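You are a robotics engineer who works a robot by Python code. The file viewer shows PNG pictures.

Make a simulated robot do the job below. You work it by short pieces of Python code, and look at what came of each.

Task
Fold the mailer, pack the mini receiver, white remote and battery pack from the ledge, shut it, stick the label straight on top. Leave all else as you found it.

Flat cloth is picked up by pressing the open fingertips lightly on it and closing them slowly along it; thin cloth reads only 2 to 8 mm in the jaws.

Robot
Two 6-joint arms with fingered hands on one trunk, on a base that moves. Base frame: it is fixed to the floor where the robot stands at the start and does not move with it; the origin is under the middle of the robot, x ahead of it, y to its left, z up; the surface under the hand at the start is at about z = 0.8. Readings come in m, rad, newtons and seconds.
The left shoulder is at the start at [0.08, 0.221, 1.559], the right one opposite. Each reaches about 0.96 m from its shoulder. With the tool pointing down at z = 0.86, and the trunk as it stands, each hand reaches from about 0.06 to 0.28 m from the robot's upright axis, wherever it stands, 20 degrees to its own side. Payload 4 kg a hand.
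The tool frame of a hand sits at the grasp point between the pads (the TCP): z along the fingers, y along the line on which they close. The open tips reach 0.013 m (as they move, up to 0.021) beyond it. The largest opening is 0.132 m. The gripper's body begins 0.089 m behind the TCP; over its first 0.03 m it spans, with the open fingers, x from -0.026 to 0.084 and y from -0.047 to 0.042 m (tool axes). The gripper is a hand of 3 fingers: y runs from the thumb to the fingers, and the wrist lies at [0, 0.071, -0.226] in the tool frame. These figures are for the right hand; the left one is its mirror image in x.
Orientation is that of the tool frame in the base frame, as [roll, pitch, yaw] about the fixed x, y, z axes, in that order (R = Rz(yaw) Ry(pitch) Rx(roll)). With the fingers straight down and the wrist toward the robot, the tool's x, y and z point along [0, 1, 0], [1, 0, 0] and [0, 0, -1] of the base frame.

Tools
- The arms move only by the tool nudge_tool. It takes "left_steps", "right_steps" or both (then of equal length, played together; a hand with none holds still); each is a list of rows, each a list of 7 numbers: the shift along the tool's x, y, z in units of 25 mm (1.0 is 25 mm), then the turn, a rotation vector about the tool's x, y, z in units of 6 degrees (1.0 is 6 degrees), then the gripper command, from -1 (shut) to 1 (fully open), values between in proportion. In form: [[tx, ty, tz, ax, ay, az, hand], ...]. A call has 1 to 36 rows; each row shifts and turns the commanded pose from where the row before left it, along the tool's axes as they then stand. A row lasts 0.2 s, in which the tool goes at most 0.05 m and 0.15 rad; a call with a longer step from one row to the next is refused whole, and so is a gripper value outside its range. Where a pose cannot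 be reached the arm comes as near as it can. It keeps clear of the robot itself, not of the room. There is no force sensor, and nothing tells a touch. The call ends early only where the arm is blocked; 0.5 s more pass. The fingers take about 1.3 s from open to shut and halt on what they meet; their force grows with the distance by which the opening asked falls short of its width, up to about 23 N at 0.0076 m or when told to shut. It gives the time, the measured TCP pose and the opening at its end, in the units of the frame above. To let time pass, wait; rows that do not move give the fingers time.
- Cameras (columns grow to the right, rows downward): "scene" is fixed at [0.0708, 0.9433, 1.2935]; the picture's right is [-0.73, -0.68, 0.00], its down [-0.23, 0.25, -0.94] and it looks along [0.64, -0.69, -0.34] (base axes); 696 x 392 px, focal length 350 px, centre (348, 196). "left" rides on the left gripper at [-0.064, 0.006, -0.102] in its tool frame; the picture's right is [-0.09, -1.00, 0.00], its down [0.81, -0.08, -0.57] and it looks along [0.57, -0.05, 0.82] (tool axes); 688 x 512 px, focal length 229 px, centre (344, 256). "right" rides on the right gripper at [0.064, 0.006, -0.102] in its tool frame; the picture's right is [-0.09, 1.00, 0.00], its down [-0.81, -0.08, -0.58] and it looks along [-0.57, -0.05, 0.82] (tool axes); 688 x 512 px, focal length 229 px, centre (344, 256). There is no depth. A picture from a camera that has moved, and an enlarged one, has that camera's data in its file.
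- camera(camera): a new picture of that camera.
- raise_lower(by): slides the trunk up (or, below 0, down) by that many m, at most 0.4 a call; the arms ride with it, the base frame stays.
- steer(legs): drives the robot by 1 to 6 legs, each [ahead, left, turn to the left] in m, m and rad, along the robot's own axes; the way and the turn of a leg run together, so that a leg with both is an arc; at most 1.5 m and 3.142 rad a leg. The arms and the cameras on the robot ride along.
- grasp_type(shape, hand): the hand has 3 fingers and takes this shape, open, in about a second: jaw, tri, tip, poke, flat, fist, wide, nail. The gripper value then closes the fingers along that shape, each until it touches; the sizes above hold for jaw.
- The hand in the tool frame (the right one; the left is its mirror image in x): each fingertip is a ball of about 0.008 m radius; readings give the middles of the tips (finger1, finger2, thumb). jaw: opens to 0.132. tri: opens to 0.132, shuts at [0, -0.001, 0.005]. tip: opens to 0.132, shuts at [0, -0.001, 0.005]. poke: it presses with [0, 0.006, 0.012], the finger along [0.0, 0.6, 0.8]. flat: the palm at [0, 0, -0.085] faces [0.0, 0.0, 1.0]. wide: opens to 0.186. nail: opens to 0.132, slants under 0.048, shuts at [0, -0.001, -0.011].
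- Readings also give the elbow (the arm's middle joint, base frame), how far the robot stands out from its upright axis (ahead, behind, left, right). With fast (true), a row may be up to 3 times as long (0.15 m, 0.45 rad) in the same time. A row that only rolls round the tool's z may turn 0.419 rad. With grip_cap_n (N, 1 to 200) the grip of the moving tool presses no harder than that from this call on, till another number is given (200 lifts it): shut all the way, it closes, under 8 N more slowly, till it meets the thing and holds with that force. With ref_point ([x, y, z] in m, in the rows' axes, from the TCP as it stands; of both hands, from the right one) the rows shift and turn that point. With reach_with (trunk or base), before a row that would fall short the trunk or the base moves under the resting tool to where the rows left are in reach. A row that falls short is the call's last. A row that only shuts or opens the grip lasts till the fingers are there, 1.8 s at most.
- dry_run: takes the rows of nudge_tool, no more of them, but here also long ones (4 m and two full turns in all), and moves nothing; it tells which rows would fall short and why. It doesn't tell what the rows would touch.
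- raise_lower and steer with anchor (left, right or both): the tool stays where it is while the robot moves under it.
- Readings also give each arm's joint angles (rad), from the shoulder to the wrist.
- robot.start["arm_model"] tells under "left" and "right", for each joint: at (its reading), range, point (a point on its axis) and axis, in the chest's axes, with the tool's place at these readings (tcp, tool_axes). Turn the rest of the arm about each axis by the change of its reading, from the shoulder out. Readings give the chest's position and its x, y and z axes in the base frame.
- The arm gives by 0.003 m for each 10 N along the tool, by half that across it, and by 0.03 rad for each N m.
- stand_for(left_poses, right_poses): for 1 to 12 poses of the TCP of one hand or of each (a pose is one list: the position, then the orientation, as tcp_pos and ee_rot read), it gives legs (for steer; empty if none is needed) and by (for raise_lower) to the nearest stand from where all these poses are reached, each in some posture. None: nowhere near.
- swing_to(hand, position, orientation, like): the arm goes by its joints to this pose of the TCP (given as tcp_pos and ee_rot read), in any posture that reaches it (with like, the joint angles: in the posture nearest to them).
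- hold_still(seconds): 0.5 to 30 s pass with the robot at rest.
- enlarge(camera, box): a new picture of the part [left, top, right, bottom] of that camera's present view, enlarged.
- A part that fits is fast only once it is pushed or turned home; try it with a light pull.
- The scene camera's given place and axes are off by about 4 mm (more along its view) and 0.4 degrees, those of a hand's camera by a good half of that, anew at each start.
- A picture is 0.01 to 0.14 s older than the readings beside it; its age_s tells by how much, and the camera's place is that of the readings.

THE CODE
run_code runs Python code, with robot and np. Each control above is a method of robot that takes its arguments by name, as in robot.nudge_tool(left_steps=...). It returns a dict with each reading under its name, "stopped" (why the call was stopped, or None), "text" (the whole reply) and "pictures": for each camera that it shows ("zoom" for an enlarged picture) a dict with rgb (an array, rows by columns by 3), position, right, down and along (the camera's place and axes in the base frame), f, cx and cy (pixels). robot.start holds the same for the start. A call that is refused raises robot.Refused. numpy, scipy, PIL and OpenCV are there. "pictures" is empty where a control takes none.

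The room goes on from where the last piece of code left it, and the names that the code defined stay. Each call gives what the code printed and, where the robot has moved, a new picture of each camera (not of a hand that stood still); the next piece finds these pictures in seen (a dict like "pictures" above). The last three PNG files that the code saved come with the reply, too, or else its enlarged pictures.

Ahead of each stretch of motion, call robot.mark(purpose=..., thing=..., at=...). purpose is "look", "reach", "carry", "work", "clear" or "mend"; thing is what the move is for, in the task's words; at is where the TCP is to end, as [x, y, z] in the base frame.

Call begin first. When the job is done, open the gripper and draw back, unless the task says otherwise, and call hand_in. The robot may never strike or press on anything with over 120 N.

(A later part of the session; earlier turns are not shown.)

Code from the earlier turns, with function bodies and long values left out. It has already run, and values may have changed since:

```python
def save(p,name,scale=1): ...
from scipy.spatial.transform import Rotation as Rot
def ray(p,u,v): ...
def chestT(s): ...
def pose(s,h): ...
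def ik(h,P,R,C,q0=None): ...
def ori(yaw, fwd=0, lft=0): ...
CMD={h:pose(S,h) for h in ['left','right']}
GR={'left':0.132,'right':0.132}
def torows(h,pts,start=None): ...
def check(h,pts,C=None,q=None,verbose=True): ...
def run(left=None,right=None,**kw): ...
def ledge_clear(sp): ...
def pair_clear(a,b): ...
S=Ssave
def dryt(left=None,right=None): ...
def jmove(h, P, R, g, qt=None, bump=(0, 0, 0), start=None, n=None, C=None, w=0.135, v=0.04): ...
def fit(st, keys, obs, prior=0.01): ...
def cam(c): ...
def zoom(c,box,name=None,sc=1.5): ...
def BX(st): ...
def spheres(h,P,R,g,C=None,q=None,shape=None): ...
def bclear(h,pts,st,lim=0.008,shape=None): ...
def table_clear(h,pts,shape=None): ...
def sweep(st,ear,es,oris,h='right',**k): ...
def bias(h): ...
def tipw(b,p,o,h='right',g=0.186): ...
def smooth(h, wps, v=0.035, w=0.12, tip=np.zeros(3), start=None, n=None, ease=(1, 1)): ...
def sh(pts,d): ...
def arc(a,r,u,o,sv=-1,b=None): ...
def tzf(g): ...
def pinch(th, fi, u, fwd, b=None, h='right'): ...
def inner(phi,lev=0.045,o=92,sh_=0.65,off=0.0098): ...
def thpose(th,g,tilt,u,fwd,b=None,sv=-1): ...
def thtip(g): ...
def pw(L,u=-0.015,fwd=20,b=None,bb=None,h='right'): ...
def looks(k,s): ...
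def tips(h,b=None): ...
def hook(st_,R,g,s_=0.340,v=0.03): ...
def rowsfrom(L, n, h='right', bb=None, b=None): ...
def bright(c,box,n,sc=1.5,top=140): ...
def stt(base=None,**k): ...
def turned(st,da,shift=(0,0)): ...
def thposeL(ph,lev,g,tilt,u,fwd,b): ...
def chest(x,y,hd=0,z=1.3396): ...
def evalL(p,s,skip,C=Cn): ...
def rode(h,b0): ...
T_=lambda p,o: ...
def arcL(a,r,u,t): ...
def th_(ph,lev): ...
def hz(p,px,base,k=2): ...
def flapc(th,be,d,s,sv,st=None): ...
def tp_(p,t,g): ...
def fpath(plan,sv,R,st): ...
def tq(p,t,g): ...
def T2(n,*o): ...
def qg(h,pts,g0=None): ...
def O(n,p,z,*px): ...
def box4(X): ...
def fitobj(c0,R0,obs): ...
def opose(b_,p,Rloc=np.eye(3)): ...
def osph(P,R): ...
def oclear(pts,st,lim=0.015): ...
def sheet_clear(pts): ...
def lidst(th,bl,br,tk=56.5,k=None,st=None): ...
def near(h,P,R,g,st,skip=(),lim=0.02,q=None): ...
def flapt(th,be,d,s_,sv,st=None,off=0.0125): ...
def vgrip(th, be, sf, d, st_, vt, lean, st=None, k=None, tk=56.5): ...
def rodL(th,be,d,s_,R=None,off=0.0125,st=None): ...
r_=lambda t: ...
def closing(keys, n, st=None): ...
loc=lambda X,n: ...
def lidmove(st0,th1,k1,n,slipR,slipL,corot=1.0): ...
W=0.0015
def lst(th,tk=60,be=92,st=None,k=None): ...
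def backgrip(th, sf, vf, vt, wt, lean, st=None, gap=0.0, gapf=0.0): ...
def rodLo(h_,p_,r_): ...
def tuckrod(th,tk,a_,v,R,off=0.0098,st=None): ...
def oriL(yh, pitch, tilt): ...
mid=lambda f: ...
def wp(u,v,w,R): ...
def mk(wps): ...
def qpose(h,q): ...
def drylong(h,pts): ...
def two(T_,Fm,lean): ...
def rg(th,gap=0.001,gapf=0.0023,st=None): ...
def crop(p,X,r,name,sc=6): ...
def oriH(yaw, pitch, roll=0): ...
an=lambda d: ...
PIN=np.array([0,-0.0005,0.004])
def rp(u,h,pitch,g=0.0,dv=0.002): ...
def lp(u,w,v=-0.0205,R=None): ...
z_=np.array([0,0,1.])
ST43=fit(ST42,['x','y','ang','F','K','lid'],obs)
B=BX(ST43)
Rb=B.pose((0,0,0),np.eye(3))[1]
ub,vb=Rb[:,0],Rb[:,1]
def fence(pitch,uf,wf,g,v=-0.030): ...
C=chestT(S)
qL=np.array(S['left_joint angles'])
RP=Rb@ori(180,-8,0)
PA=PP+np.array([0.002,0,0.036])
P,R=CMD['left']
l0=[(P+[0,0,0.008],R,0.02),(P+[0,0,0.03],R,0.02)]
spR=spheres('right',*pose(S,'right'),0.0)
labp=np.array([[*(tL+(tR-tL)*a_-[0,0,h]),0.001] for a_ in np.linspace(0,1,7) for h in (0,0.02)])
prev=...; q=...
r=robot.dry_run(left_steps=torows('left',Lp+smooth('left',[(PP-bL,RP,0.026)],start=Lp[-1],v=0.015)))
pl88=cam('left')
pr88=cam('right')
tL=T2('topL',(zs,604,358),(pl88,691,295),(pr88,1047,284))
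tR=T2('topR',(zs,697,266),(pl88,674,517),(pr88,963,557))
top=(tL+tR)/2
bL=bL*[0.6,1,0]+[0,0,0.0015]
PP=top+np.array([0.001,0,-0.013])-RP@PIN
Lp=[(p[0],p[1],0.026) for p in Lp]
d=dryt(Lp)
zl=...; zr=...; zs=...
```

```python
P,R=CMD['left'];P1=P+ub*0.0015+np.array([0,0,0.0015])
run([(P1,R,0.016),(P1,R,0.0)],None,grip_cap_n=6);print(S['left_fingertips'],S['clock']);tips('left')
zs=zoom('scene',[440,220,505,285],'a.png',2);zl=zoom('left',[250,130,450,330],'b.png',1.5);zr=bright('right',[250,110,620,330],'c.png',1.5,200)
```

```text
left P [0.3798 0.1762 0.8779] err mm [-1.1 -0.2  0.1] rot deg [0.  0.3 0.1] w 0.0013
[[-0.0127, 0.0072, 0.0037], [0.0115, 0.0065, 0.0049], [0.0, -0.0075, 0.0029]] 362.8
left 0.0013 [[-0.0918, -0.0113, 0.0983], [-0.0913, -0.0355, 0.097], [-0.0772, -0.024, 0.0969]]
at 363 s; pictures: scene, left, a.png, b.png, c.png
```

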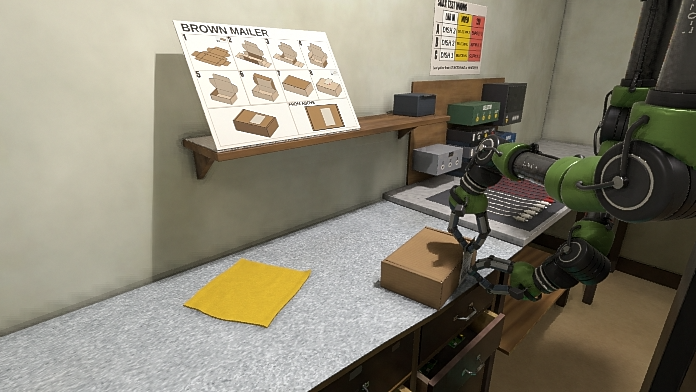

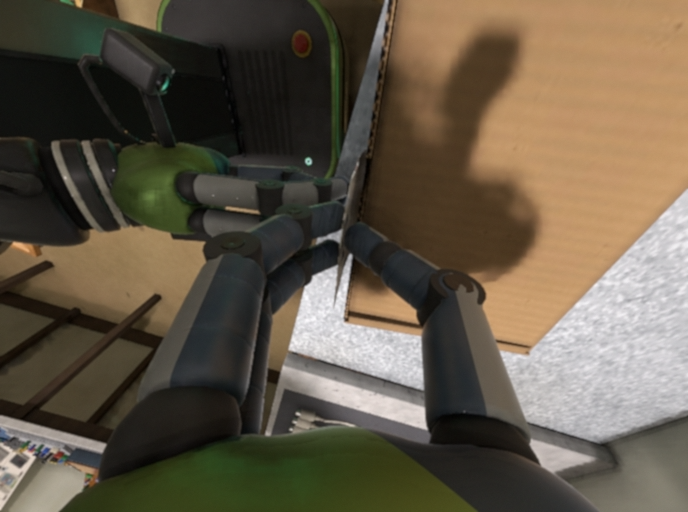

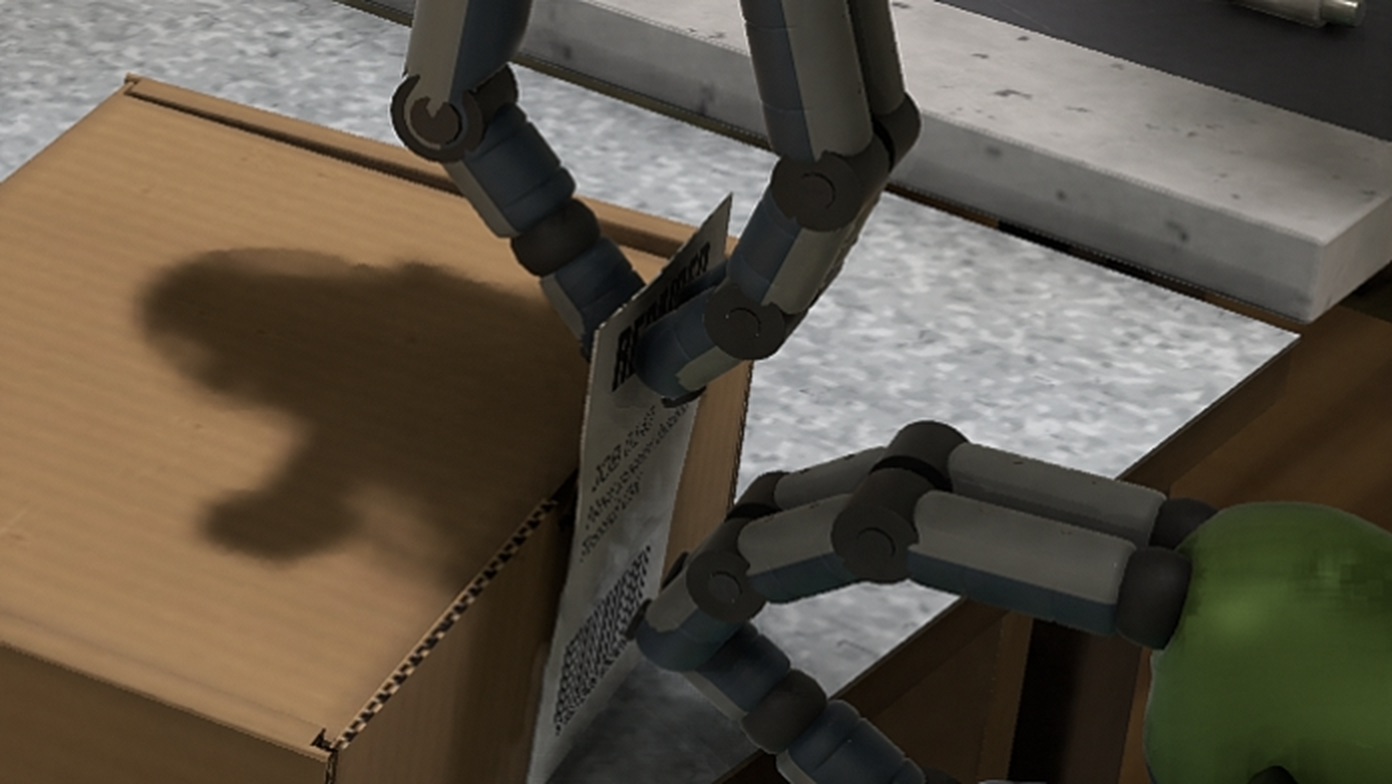

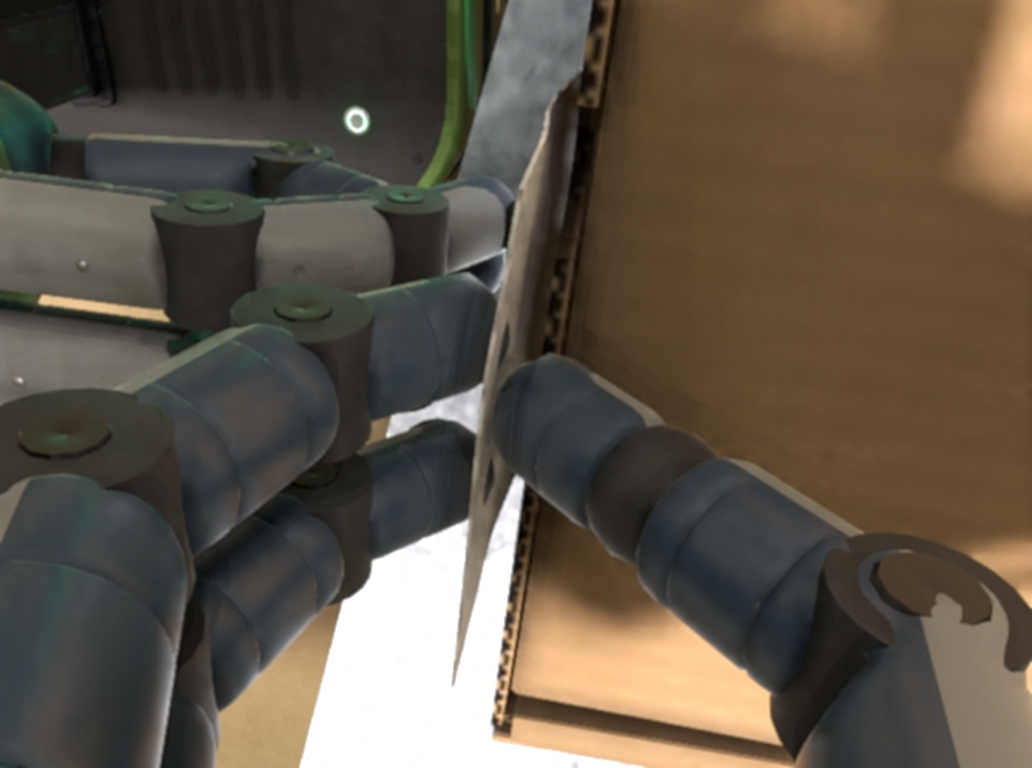

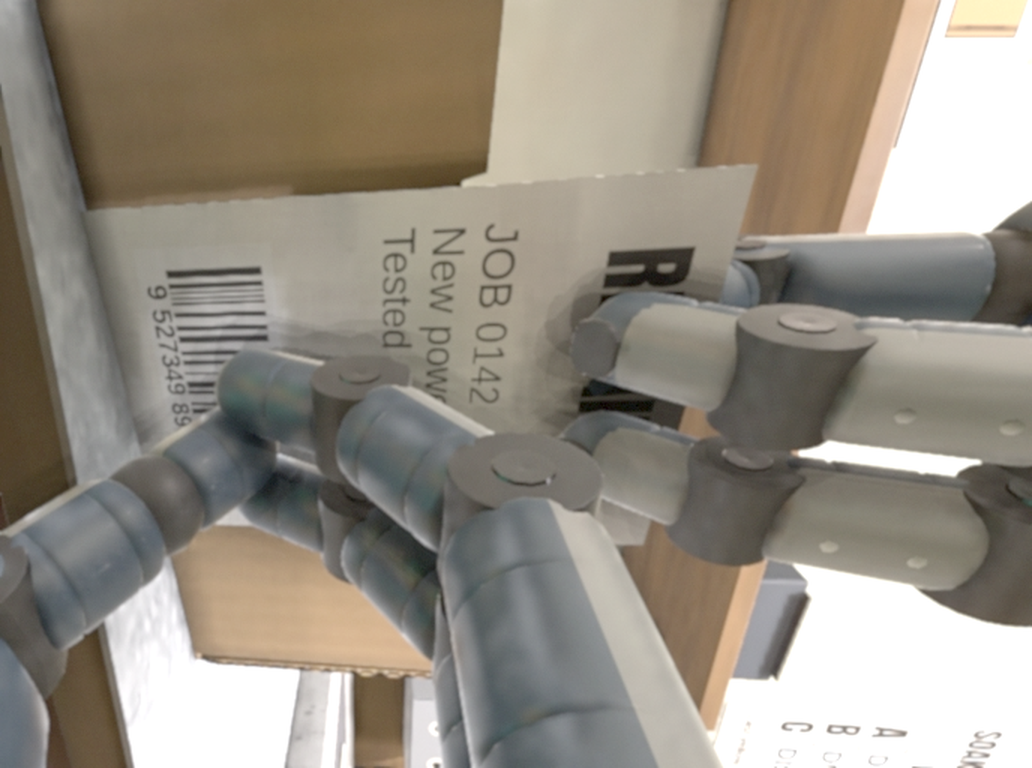

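```python
P,R=CMD['left'];PR,RR=CMD['right'];g=GR['right']
Rp=[(PR-ub*d_+z_*e_,RR,g) for d_,e_ in ((0.008,0.001),(0.022,0.003),(0.032,0.004),(0.035,0.004),(0.035,0.004))]
Lp=[(P-ub*d_+z_*e_,R,0.0) for d_,e_ in ((0,0),(0.002,0.0),(0.006,0.001),(0.011,0.004),(0.013,0.007))]
print('pair',min(pair_clear(spheres('left',*a_),spheres('right',*b__)) for a_,b__ in zip(Lp,Rp)));d=dryt(Lp,Rp);print(d)
if 'every row' in d:
    robot.mark(purpose='mend',thing='label (peel it off the front wall)',at=[float(x) for x in Lp[-1][0]])
    run(Lp,Rp);print(S['left_fingertips']);tips('left')
    zs=zoom('scene',[440,225,505,295],'a.png',2);zl=zoom('left',[250,110,450,330],'b.png',1.5);zr=bright('right',[220,90,600,330],'c.png',1.5,200)
```

```text
pair 0.028176032911915228
every row is in reach
left P [0.369  0.1743 0.8855] err mm [ 1.  -0.8  0.7] rot deg [-0.1  0.3  0. ] w 0.0002
right P [0.329  0.165  0.8124] err mm [-1.7  2.   1.1] rot deg [-0.  -0.3 -0.2] w 0.0
[[-0.0114, 0.007, 0.005], [0.0115, 0.0065, 0.0049], [0.0, -0.0075, 0.0029]]
left 0.0002 [[-0.1028, -0.0134, 0.1045], [-0.1022, -0.0363, 0.1046], [-0.0881, -0.0248, 0.1045]]
at 364 s; pictures: scene, right, left, a.png, b.png, c.png
```

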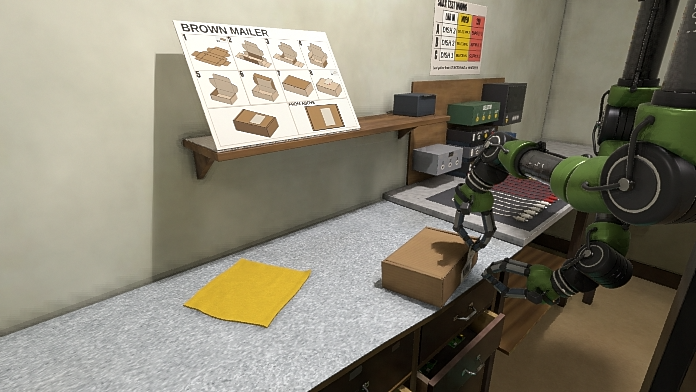

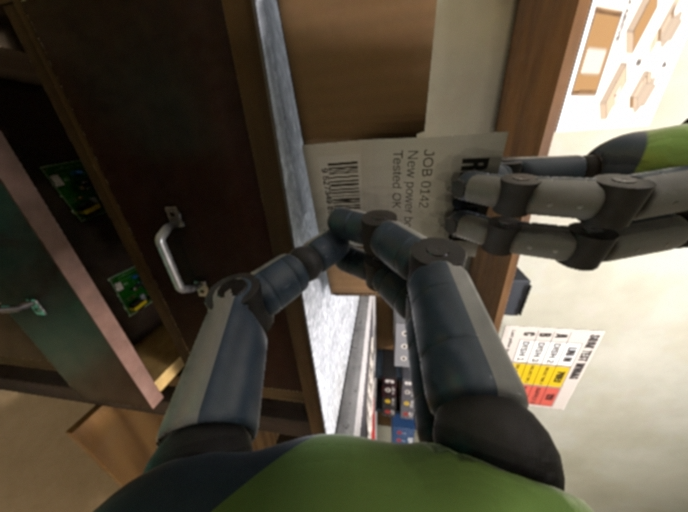

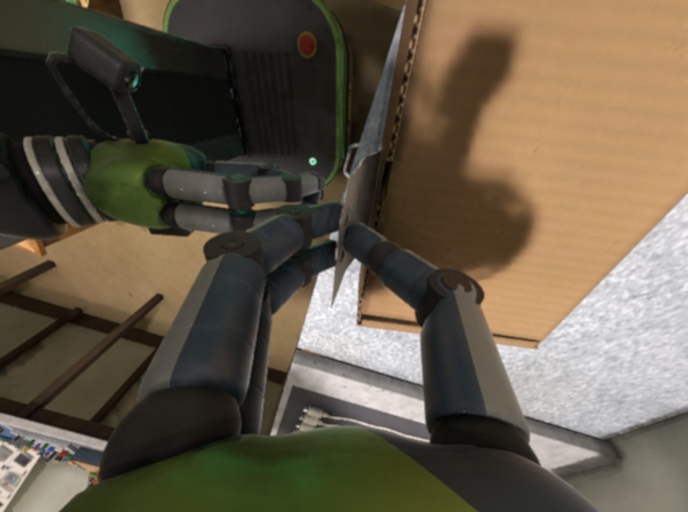

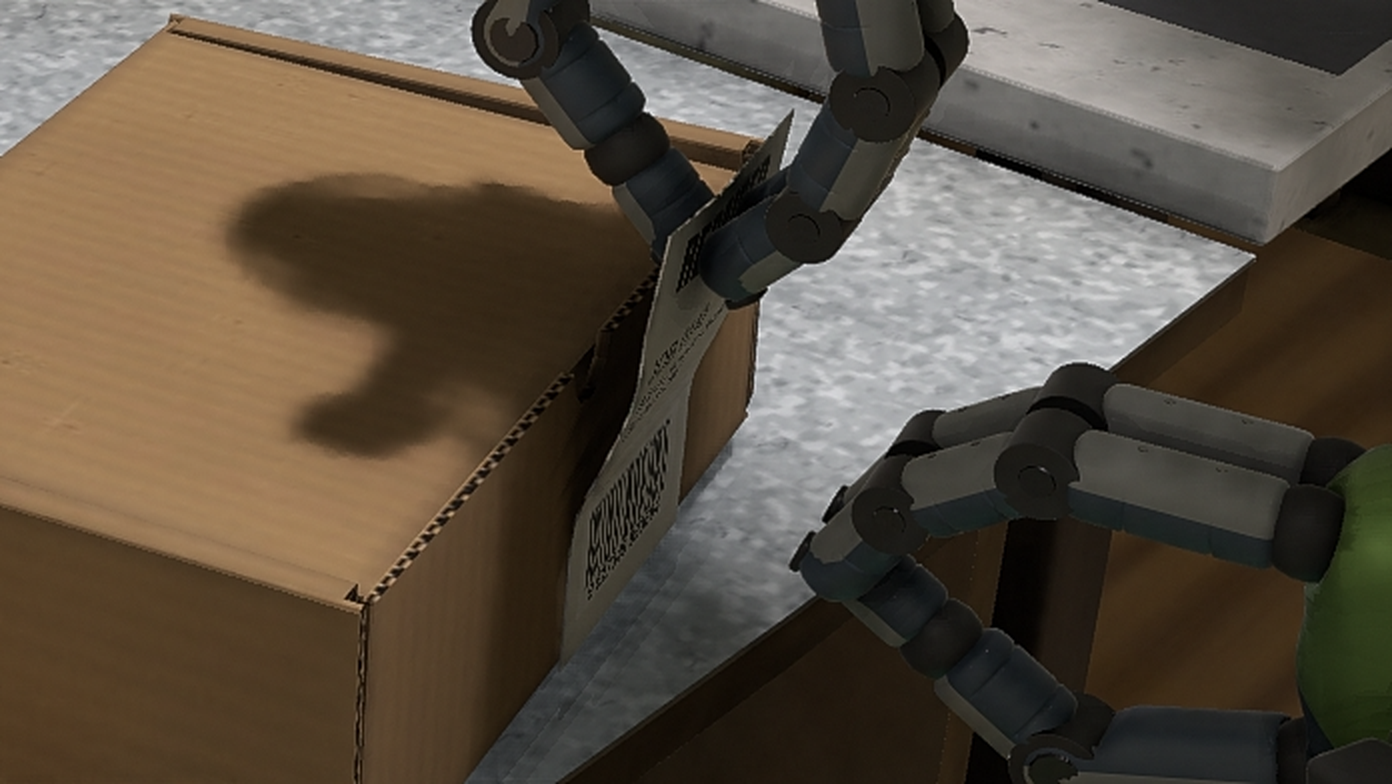

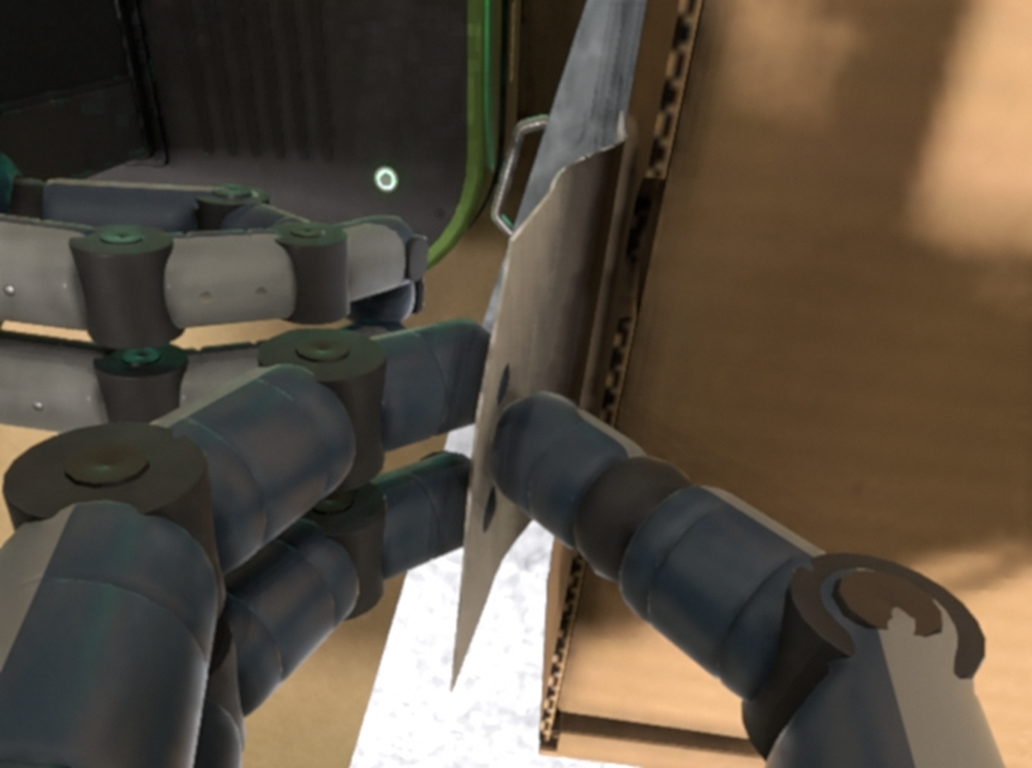

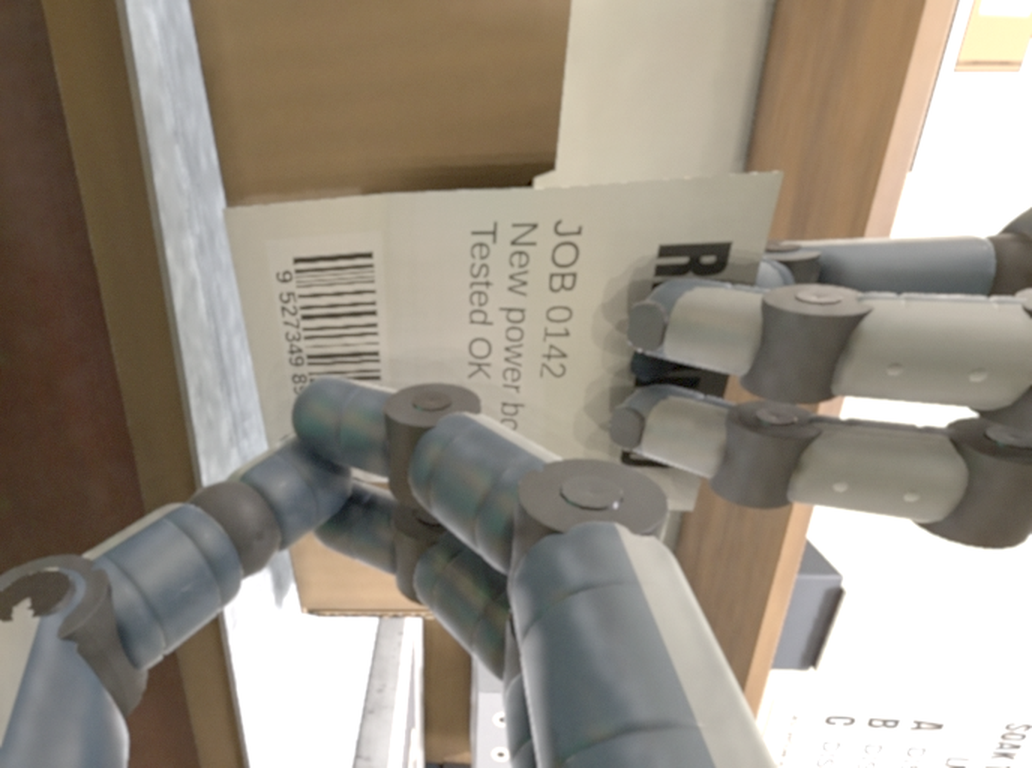

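```python
bl=T2('botL',(zs,560,660),(zr,224/1.5*2,207/1.5*2));kk=T2('kink',(zs,578,510),(zr,383/1.5*2,194/1.5*2),(zl,622/1.5*2,143/1.5*2));tl=T2('topL',(zs,668,238),(zr,782/1.5*2,171/1.5*2),(zl,510/1.5*2,238/1.5*2))
print(B.inv(bl).round(4),B.inv(kk).round(4),B.inv(tl).round(4),np.linalg.norm(kk-bl))
for px in ((560,660),(578,510),(600,475),(628,420),(645,340),(668,238)):
    o,d=ray(zs,px[0]/2,px[1]/2);print(B.inv(o+d*((tl-o)@vb)/(d@vb)).round(4))
obs=[(zs,2,'oL',(-0.077,0.196,-W),(355,612)),(zs,2,'oR',(0.077,-0.196,-W),(172,15)),(zs,2,'F',(-0.1495,0.0105,0),(570,376)),(zs,2,'F',((-0.0765,0.12,-W),(-0.0765,-0.12,-W)),(467,780)),(zs,2,'oR',(-0.077,-0.123,-W),(750,412)),(zl,1.5,'oR',(-0.077,-0.196,-W),(541,750))]
s_=fit(ST43,['x','y','ang','pitch','z'],obs)
C=chestT(S);qL=np.array(S['left_joint angles']);qR=np.array(S['right_joint angles'])
def holdR(u,v,w,head=35,pitch=40,g=0.065):
    R=oriH(ST43['ang']+head,pitch);return (B.p(u,v,w)-R@np.array([0,g/2+0.008,0.005]),R,g)
hp=holdR(-0.05,-0.092,0.0785);print(near('right',*hp,ST43,lim=0.012));table_clear('right',[hp]);print(ik('right',hp[0],hp[1],C,qR))
for ang_,lean in ((30,0),(45,-10),(55,-15),(60,-20)):
    R=Rb@ori(180,-lean,0);X=B.p(-0.080-0.064*np.sin(np.radians(ang_)),-0.025,0.036+0.064*np.cos(np.radians(ang_)));p=(X-R@PIN,R,0.0);q,m=ik('left',p[0],R,C,qL)
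    print(ang_,B.inv(X).round(3),q.round(2),'m%.2f'%m,'pair %.3f'%pair_clear(spheres('left',*p),spheres('right',*hp)),near('left',*p,ST43))
```

```text
botL [0.3764 0.2131 0.7852] [1.7 1.7]
kink [0.3773 0.2119 0.8223] [2.  2.7 1. ]
topL [0.3649 0.2117 0.8958] [0.2 1.1 1.1]
[-0.0838  0.013   0.0082] [-0.083   0.0117  0.0453] [-0.0954  0.0128  0.1188] 0.03719607854065078
[-0.0836  0.0128  0.01  ]
[-0.0836  0.0128  0.0483]
[-0.0874  0.0128  0.0585]
[-0.0919  0.0128  0.0737]
[-0.0934  0.0128  0.0936]
[-0.0955  0.0128  0.1187]
{'x': 0.4546, 'y': 0.2142, 'ang': 6.1, 'pitch': 3.1, 'z': 0.007} res mm [0.4 0.5 0.9 0.4 0.5 0.2]
{'base': (12, 33), 'F': (7, 25), 'lid': (1, 16), 'tuck': (12, 7), 'eFR': (7, 25), 'dR': (5, 16), 'oR': (6, 25), 'sR': (7, 16), 'iR': (7, 16)}
right table clear 9mm row0 sph33
(array([-0.2257, -0.4732,  0.    ,  1.6711,  0.0627, -1.0355, -0.3407]), np.float64(0.6787356583537218))
30 [-0.112 -0.025  0.091] [-0.97 -0.2   0.    1.69 -0.6  -1.09 -2.07] m0.87 pair 0.039 {}
45 [-0.125 -0.025  0.081] [-1.12 -0.26  0.    1.67 -0.86 -1.06 -1.79] m0.75 pair 0.034 {}
55 [-0.132 -0.025  0.073] [-1.2  -0.28  0.    1.62 -0.99 -1.08 -1.63] m0.67 pair 0.033 {}
60 [-0.135 -0.025  0.068] [-1.28 -0.28  0.    1.57 -1.11 -1.12 -1.5 ] m0.59 pair 0.034 {}
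at 364 s; pictures: none, as the robot has not moved
```

```python
bL=pose(S,'left')[0]-CMD['left'][0];bR=pose(S,'right')[0]-CMD['right'][0];P,R=pose(S,'left');x0=B.inv(P+R@PIN);print(x0,bL,bR)
def lpin(u,w,lean,v=None,g=0.0):
    R=Rb@ori(180,-lean,0);return (B.p(u,x0[1] if v is None else v,w)-R@PIN-bL,R,g)
STs=stt(ST43,x=ST43['x']-0.004)
hov=holdR(-0.052,-0.090,0.091)
w1=(B.p(-0.145,-0.085,0.052),oriH(18,20),0.03);w2=holdR(-0.082,-0.100,0.097,head=31,pitch=36,g=0.06)
Rp=qg('right',smooth('right',sh([w1,w2,hov],-bR),v=0.022,w=0.1));n=len(Rp)
Lp=[lpin(-0.0955,0.1015,8),lpin(-0.096,0.096,8),lpin(-0.096,0.0925,8)]+[lpin(-0.096,0.0925,8)]*(n-7)+[lpin(-0.101,0.089,5),lpin(-0.111,0.084,-1),lpin(-0.121,0.076,-7),lpin(-0.126,0.0705,-10)]
print(n,len(Lp))
for a_,b__ in zip(sh(Lp,bL),sh(Rp,bR)): print(B.inv(b__[0]).round(3),round(b__[2],3),'pair %.3f'%pair_clear(spheres('left',*a_),spheres('right',*b__)),near('right',*b__,STs,lim=0.012))
table_clear('right',sh(Rp,bR));check('right',Rp);check('left',Lp);d=dryt(Lp,Rp);print(d)
```

```text
[-0.0952 -0.0248  0.1045] [ 0.001  -0.0008  0.0007] [-0.0017  0.002   0.0011]
10 10
[-0.138 -0.041  0.038] 0.007 pair 0.038 {}
[-0.142 -0.063  0.044] 0.016 pair 0.030 {}
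[-0.144 -0.079  0.05 ] 0.025 pair 0.032 {}
[-0.145 -0.089  0.054] 0.033 pair 0.034 {}
[-0.14  -0.097  0.059] 0.04 pair 0.034 {}
[-0.131 -0.105  0.064] 0.046 pair 0.035 {}
[-0.119 -0.11   0.068] 0.053 pair 0.037 {}
[-0.106 -0.113  0.069] 0.059 pair 0.047 {}
[-0.088 -0.111  0.066] 0.059 pair 0.041 {}
[-0.076 -0.107  0.063] 0.065 pair 0.032 {'F': (5, 25), 'tuck': (11, 25), 'eFR': (5, 25), 'oR': (5, 25), 'iR': (10, 25)}
right table clear 22mm row9 sph33
right rows 10 min margin 0.33 at 0 max dq 0.53 q end [-0.23 -0.49  0.    1.72  0.06 -1.07 -0.34]
left rows 10 min margin 0.73 at 0 max dq 0.18 q end [-1.12 -0.26  0.    1.63 -0.87 -1.05 -1.76]
every row is in reach
at 364 s; pictures: scene
```

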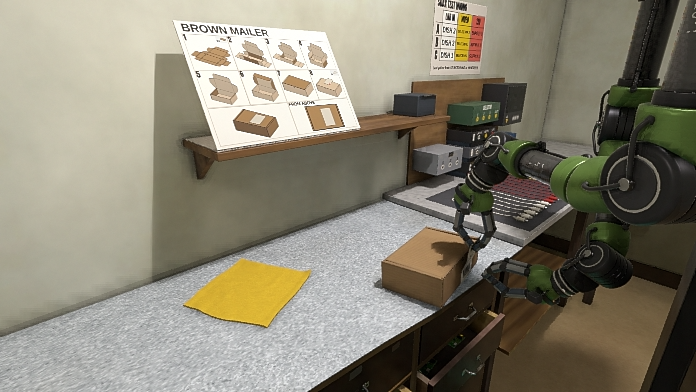

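```python
hov=holdR(-0.055,-0.090,0.091)
Rp=qg('right',smooth('right',sh([w1,w2,hov],-bR),n=12));n=12
Lp=[lpin(-0.0955,0.1015,8),lpin(-0.096,0.096,8),lpin(-0.096,0.0925,8)]+[lpin(-0.096,0.0925,8)]*(n-7)+[lpin(-0.101,0.089,5),lpin(-0.111,0.084,-1),lpin(-0.121,0.076,-7),lpin(-0.126,0.0705,-10)]
d=dryt(Lp,Rp);print(d)
if 'every row' in d:
    robot.mark(purpose='mend',thing='label (peel it off the front wall; hold the mailer)',at=[float(x) for x in Lp[-1][0]])
    run(Lp,Rp);print(S['left_fingertips']);tips('left');tips('right')
    zs=zoom('scene',[415,222,510,312],'a.png',2);pl89=cam('left');save(pl89,'b.png',2);pr89=cam('right');save(pr89,'c.png',2)
```

```text
every row is in reach
left P [0.3354 0.1693 0.8499] err mm [-0.7 -2.5 -0.8] rot deg [-0.4  0.1  0.3] w 0.0007
right P [0.3913 0.0935 0.8411] err mm [-3.4  1.5  2. ] rot deg [-0.1 -0.3 -0.1] w 0.0638
[[-0.0117, 0.0078, 0.004], [0.0115, 0.0065, 0.0049], [0.0, -0.0075, 0.0029]]
left 0.0007 [[-0.1361, -0.0147, 0.0675], [-0.1345, -0.0379, 0.067], [-0.1211, -0.0263, 0.0713]]
right 0.0638 [[-0.0635, -0.0804, 0.0912], [-0.05, -0.1004, 0.0919], [-0.0999, -0.1206, 0.0299]]
at 368 s; pictures: scene, right, left, a.png, b.png, c.png
```

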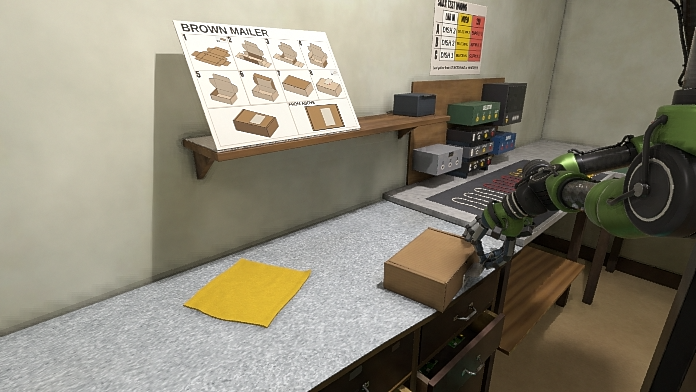

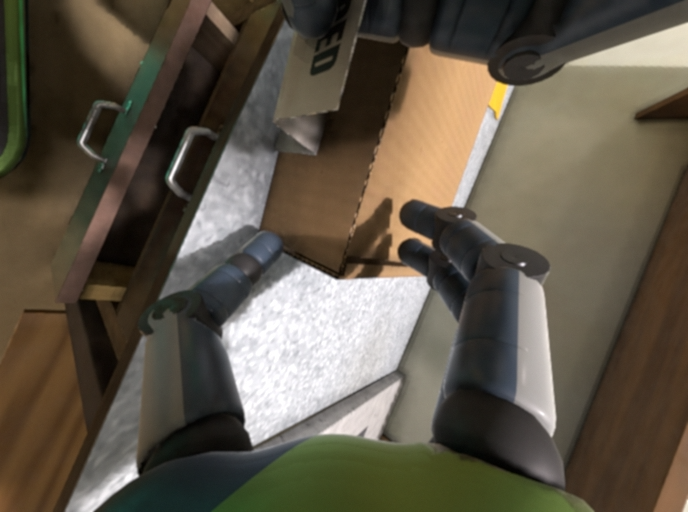

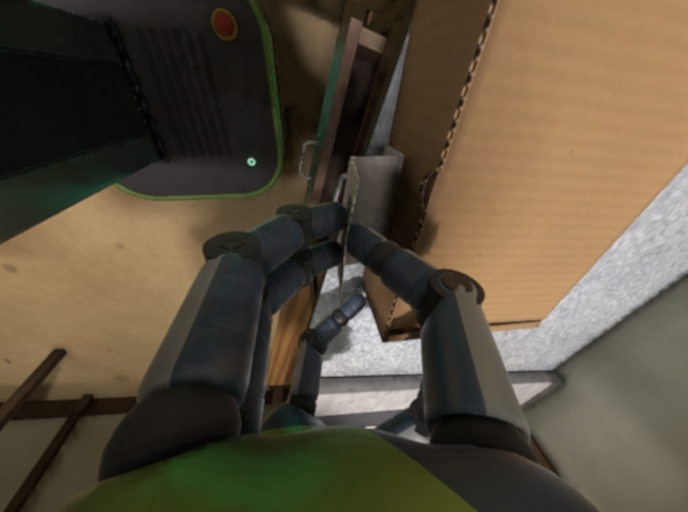

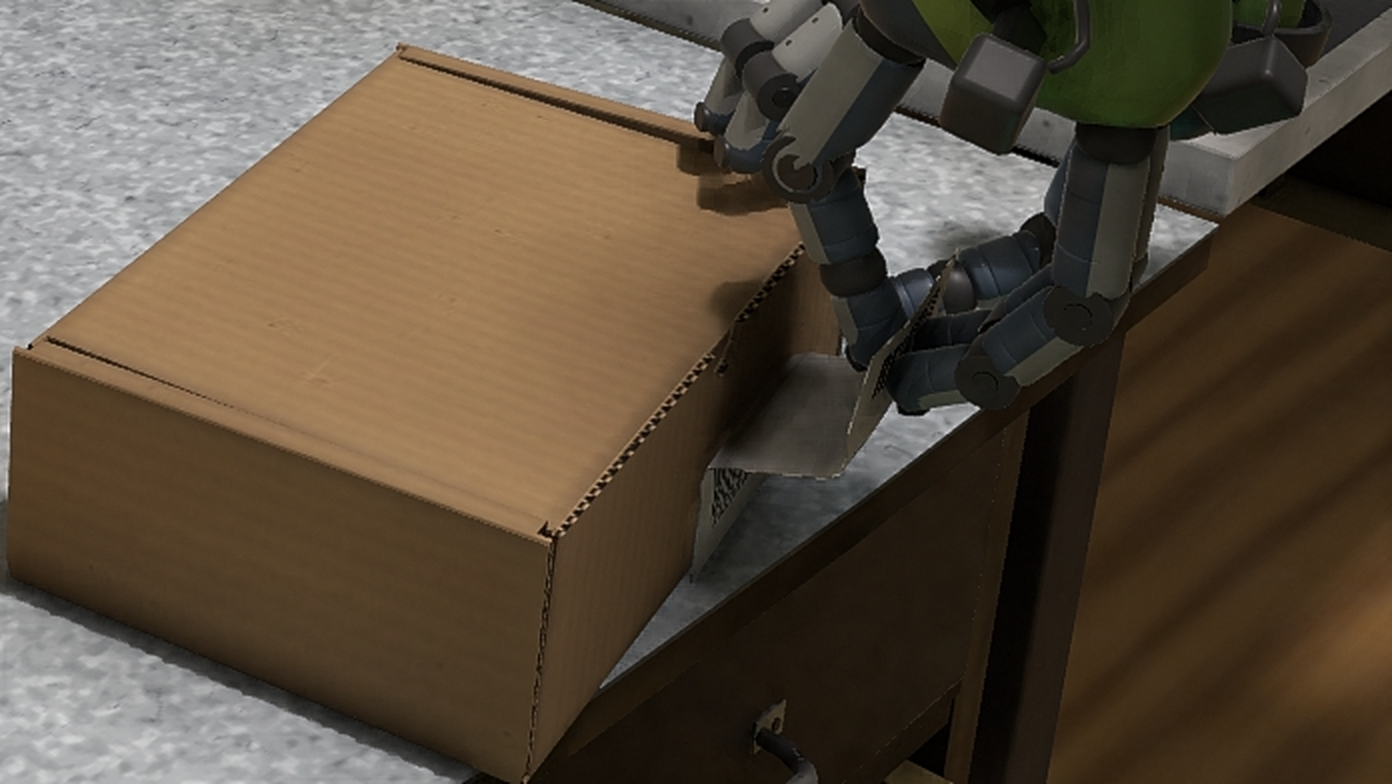

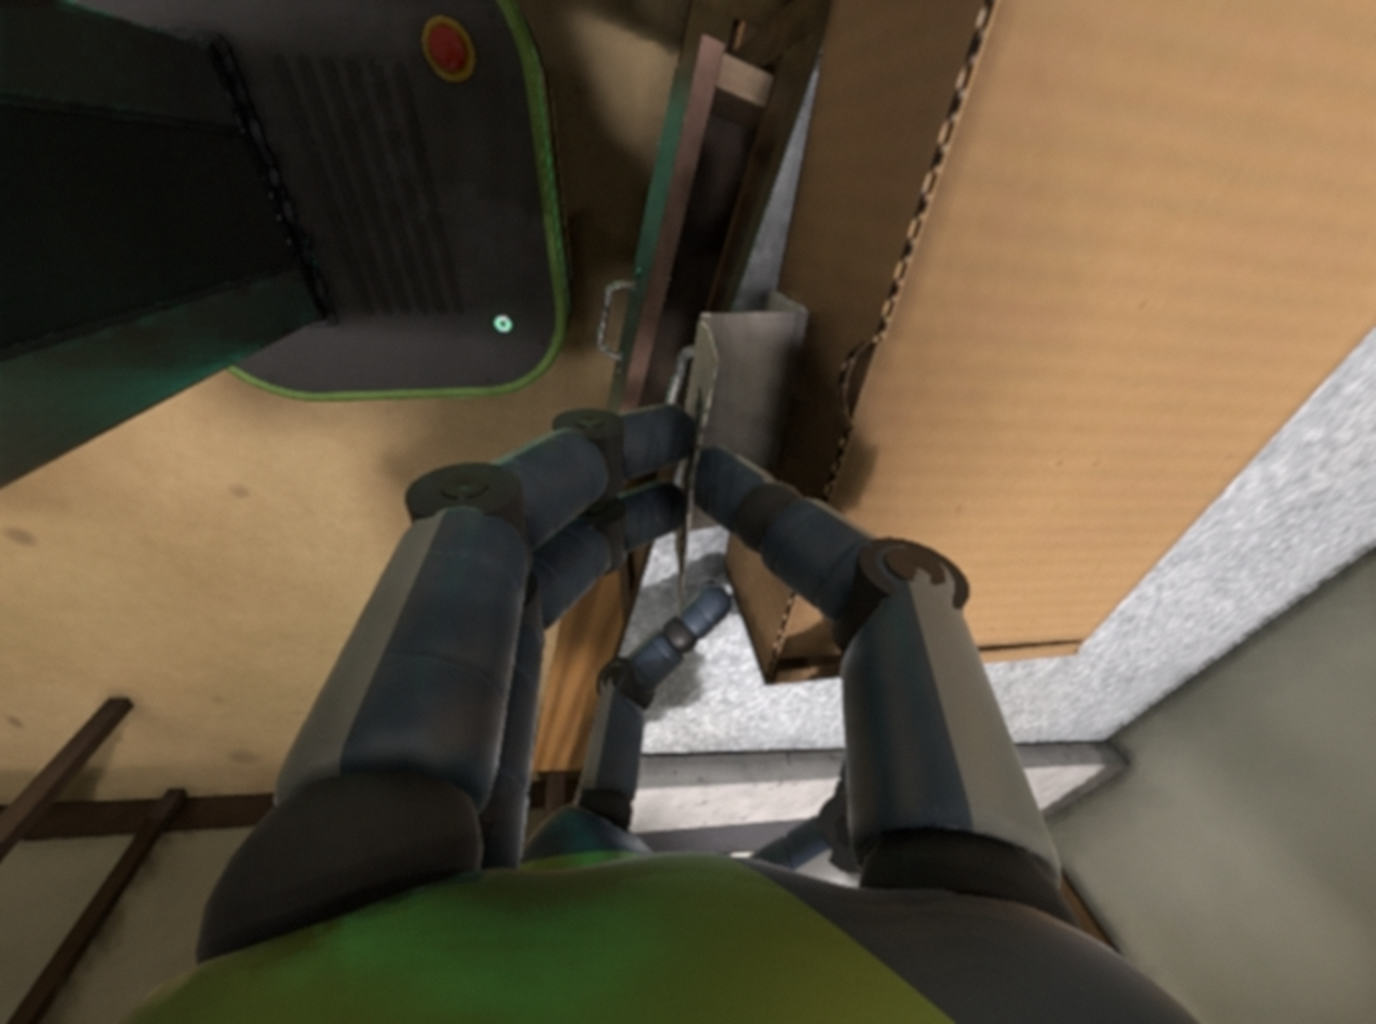

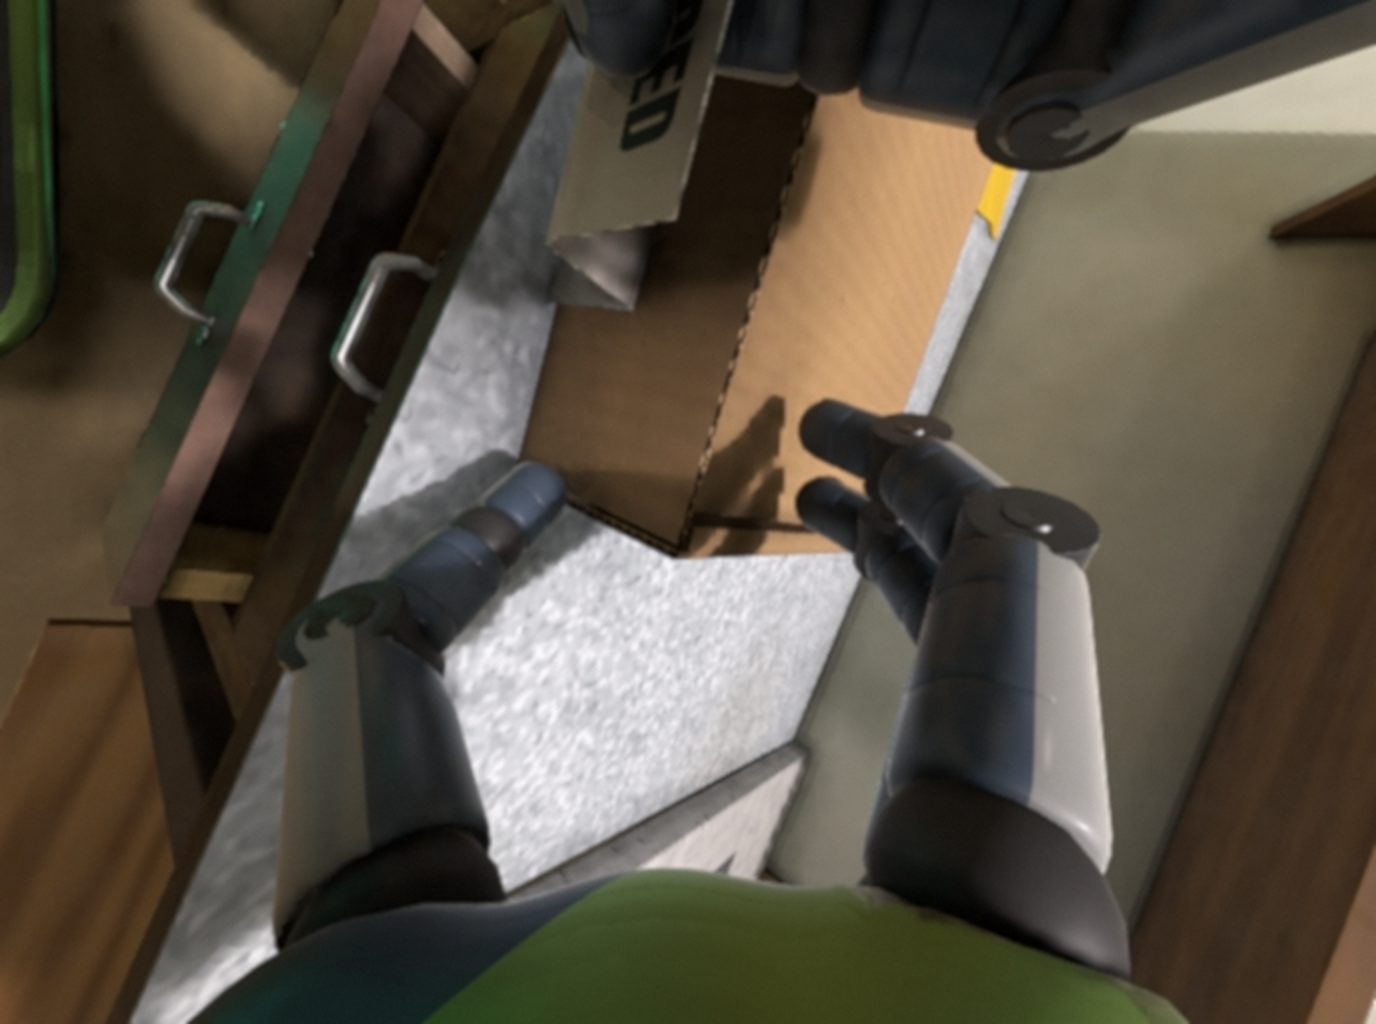

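```python
k=2
obs=[(zs,k,'oL',(0.077,0.196,-W),(14,350)),(zs,k,'oL',(0.077,0.123,-W),(7,574)),(zs,k,'oL',(-0.077,0.196,-W),(549,545)),(zs,k,'oR',(0.077,-0.196,-W),(400,44)),(zs,k,'F',(-0.1495,0.0105,0),(710,356)),(zs,k,'lid',(0.1495,0.112,-W),(47,337)),(zs,k,'lid',(0.298,0.112,-W),(553,524)),
(pl89,k,'oR',(-0.077,-0.196,-W),(765,683)),(pl89,k,'oR',(0.077,-0.196,-W),(1077,654)),(pl89,k,'F',((-0.1495,0.1195,0),(-0.1495,0.02,0)),(950,120)),(pr89,k,'oR',(-0.077,-0.196,-W),(677,558)),(pr89,k,'F',((-0.0765,0.12,-W),(-0.0765,-0.12,-W)),(540,380))]
ST44=fit(ST43,['x','y','ang','F','K','lid'],obs);B44=BX(ST44);print('theta',180-ST44['K']-ST44['lid'])
tips('right',B44);tips('left',B44)
for px in ((693,580),(709,468),(760,472),(835,477),(850,450),(868,372)):
    o,d=ray(zs,px[0]/2,px[1]/2);print(B44.inv(o+d*((tl-o)@vb)/(d@vb)).round(4))
```

```text
{'x': 0.4527, 'y': 0.2098, 'ang': 5.9, 'F': 88.5, 'K': 92.0, 'lid': 89.4} res mm [1.1 0.8 1.3 0.9 0.6 0.9 0.  1.1 1.6 0.1 0.7 0. ]
theta -1.3382727864989477
right 0.0638 [[-0.0553, -0.0823, 0.0912], [-0.0419, -0.1023, 0.0919], [-0.0917, -0.1225, 0.0299]]
left 0.0007 [[-0.1279, -0.0166, 0.0675], [-0.1263, -0.0398, 0.067], [-0.1129, -0.0282, 0.0713]]
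[-0.0811  0.0109 -0.0011]
[-0.0817  0.0109  0.0361]
[-0.0956  0.0109  0.0401]
[-0.1156  0.011   0.0462]
[-0.1185  0.011   0.0558]
[-0.1203  0.011   0.0807]
at 368 s; pictures: none, as the robot has not moved
```

```python
ST43o=ST43;ST43=ST44;B=B44;Rb=B.pose((0,0,0),np.eye(3))[1];ub,vb=Rb[:,0],Rb[:,1]
bL=pose(S,'left')[0]-CMD['left'][0];bR=pose(S,'right')[0]-CMD['right'][0];P,R=pose(S,'left');x0=B.inv(P+R@PIN);print(x0)
Rp=sh([holdR(-0.0478,-0.092,0.085,pitch=41),holdR(-0.047,-0.0915,0.078,pitch=42),holdR(-0.047,-0.0915,0.0735,pitch=42)],-bR);Rp+=[Rp[-1]]*4
bclear('right',sh(Rp,bR),ST44,0.006);table_clear('right',sh(Rp,bR))
Lp=[(CMD['left'][0],CMD['left'][1],0.0)]*3+[lpin(x0[0]-d_,x0[2]-e_,ln) for d_,e_,ln in ((0.003,0.0003,-13),(0.008,0.001,-17),(0.013,0.002,-21),(0.017,0.003,-24))]
print('pair',[round(pair_clear(spheres('left',*a_),spheres('right',*b__)),3) for a_,b__ in zip(sh(Lp,bL),sh(Rp,bR))]);check('left',Lp);d=dryt(Lp,Rp);print(d)
if 'every row' in d:
    robot.mark(purpose='mend',thing='label (peel it off the front wall; hold the mailer)',at=[float(x) for x in Lp[-1][0]])
    run(Lp,Rp);print(S['left_fingertips'],S['right_fingertips']);tips('left');tips('right')
    zs=zoom('scene',[430,225,515,305],'a.png',2);zl=zoom('left',[280,100,480,360],'b.png',1.5);pr90=cam('right');save(pr90,'c.png',1.5)
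```

```text
[-0.1197 -0.0282  0.069 ]
right near: {'F': '5mm row0 sph25', 'lid': '-4mm row2 sph16', 'eFR': '5mm row0 sph25', 'dR': '3mm row2 sph16', 'oR': '5mm row0 sph25', 'sR': '6mm row2 sph16', 'iR': '6mm row2 sph16'}
right table clear 6mm row2 sph33
pair [np.float64(0.031), np.float64(0.03), np.float64(0.03), np.float64(0.029), np.float64(0.028), np.float64(0.03), np.float64(0.032)]
left rows 7 min margin 0.51 at 6 max dq 0.11 q end [-1.36 -0.28  0.    1.54 -1.19 -1.18 -1.39]
every row is in reach
left P [0.3176 0.1682 0.8468] err mm [-0.7 -1.7 -0.4] rot deg [-0.1  0.2  0.5] w 0.0007
right P [0.3937 0.0945 0.8247] err mm [-1.7  2.2  3. ] rot deg [ 0.3 -0.9 -0.1] w 0.0658
[[-0.0117, 0.0078, 0.004], [0.0115, 0.0065, 0.0049], [0.0, -0.0075, 0.0029]] [[0.0123, 0.0421, 0.0045], [-0.0126, 0.0415, 0.0048], [0.0001, -0.0409, 0.0044]]
left 0.0007 [[-0.1443, -0.0158, 0.063], [-0.1425, -0.039, 0.0627], [-0.1306, -0.0274, 0.0702]]
right 0.0658 [[-0.0522, -0.0806, 0.0764], [-0.0381, -0.1011, 0.0759], [-0.0898, -0.1221, 0.014]]
at 370 s; pictures: scene, right, left, a.png, b.png, c.png
```

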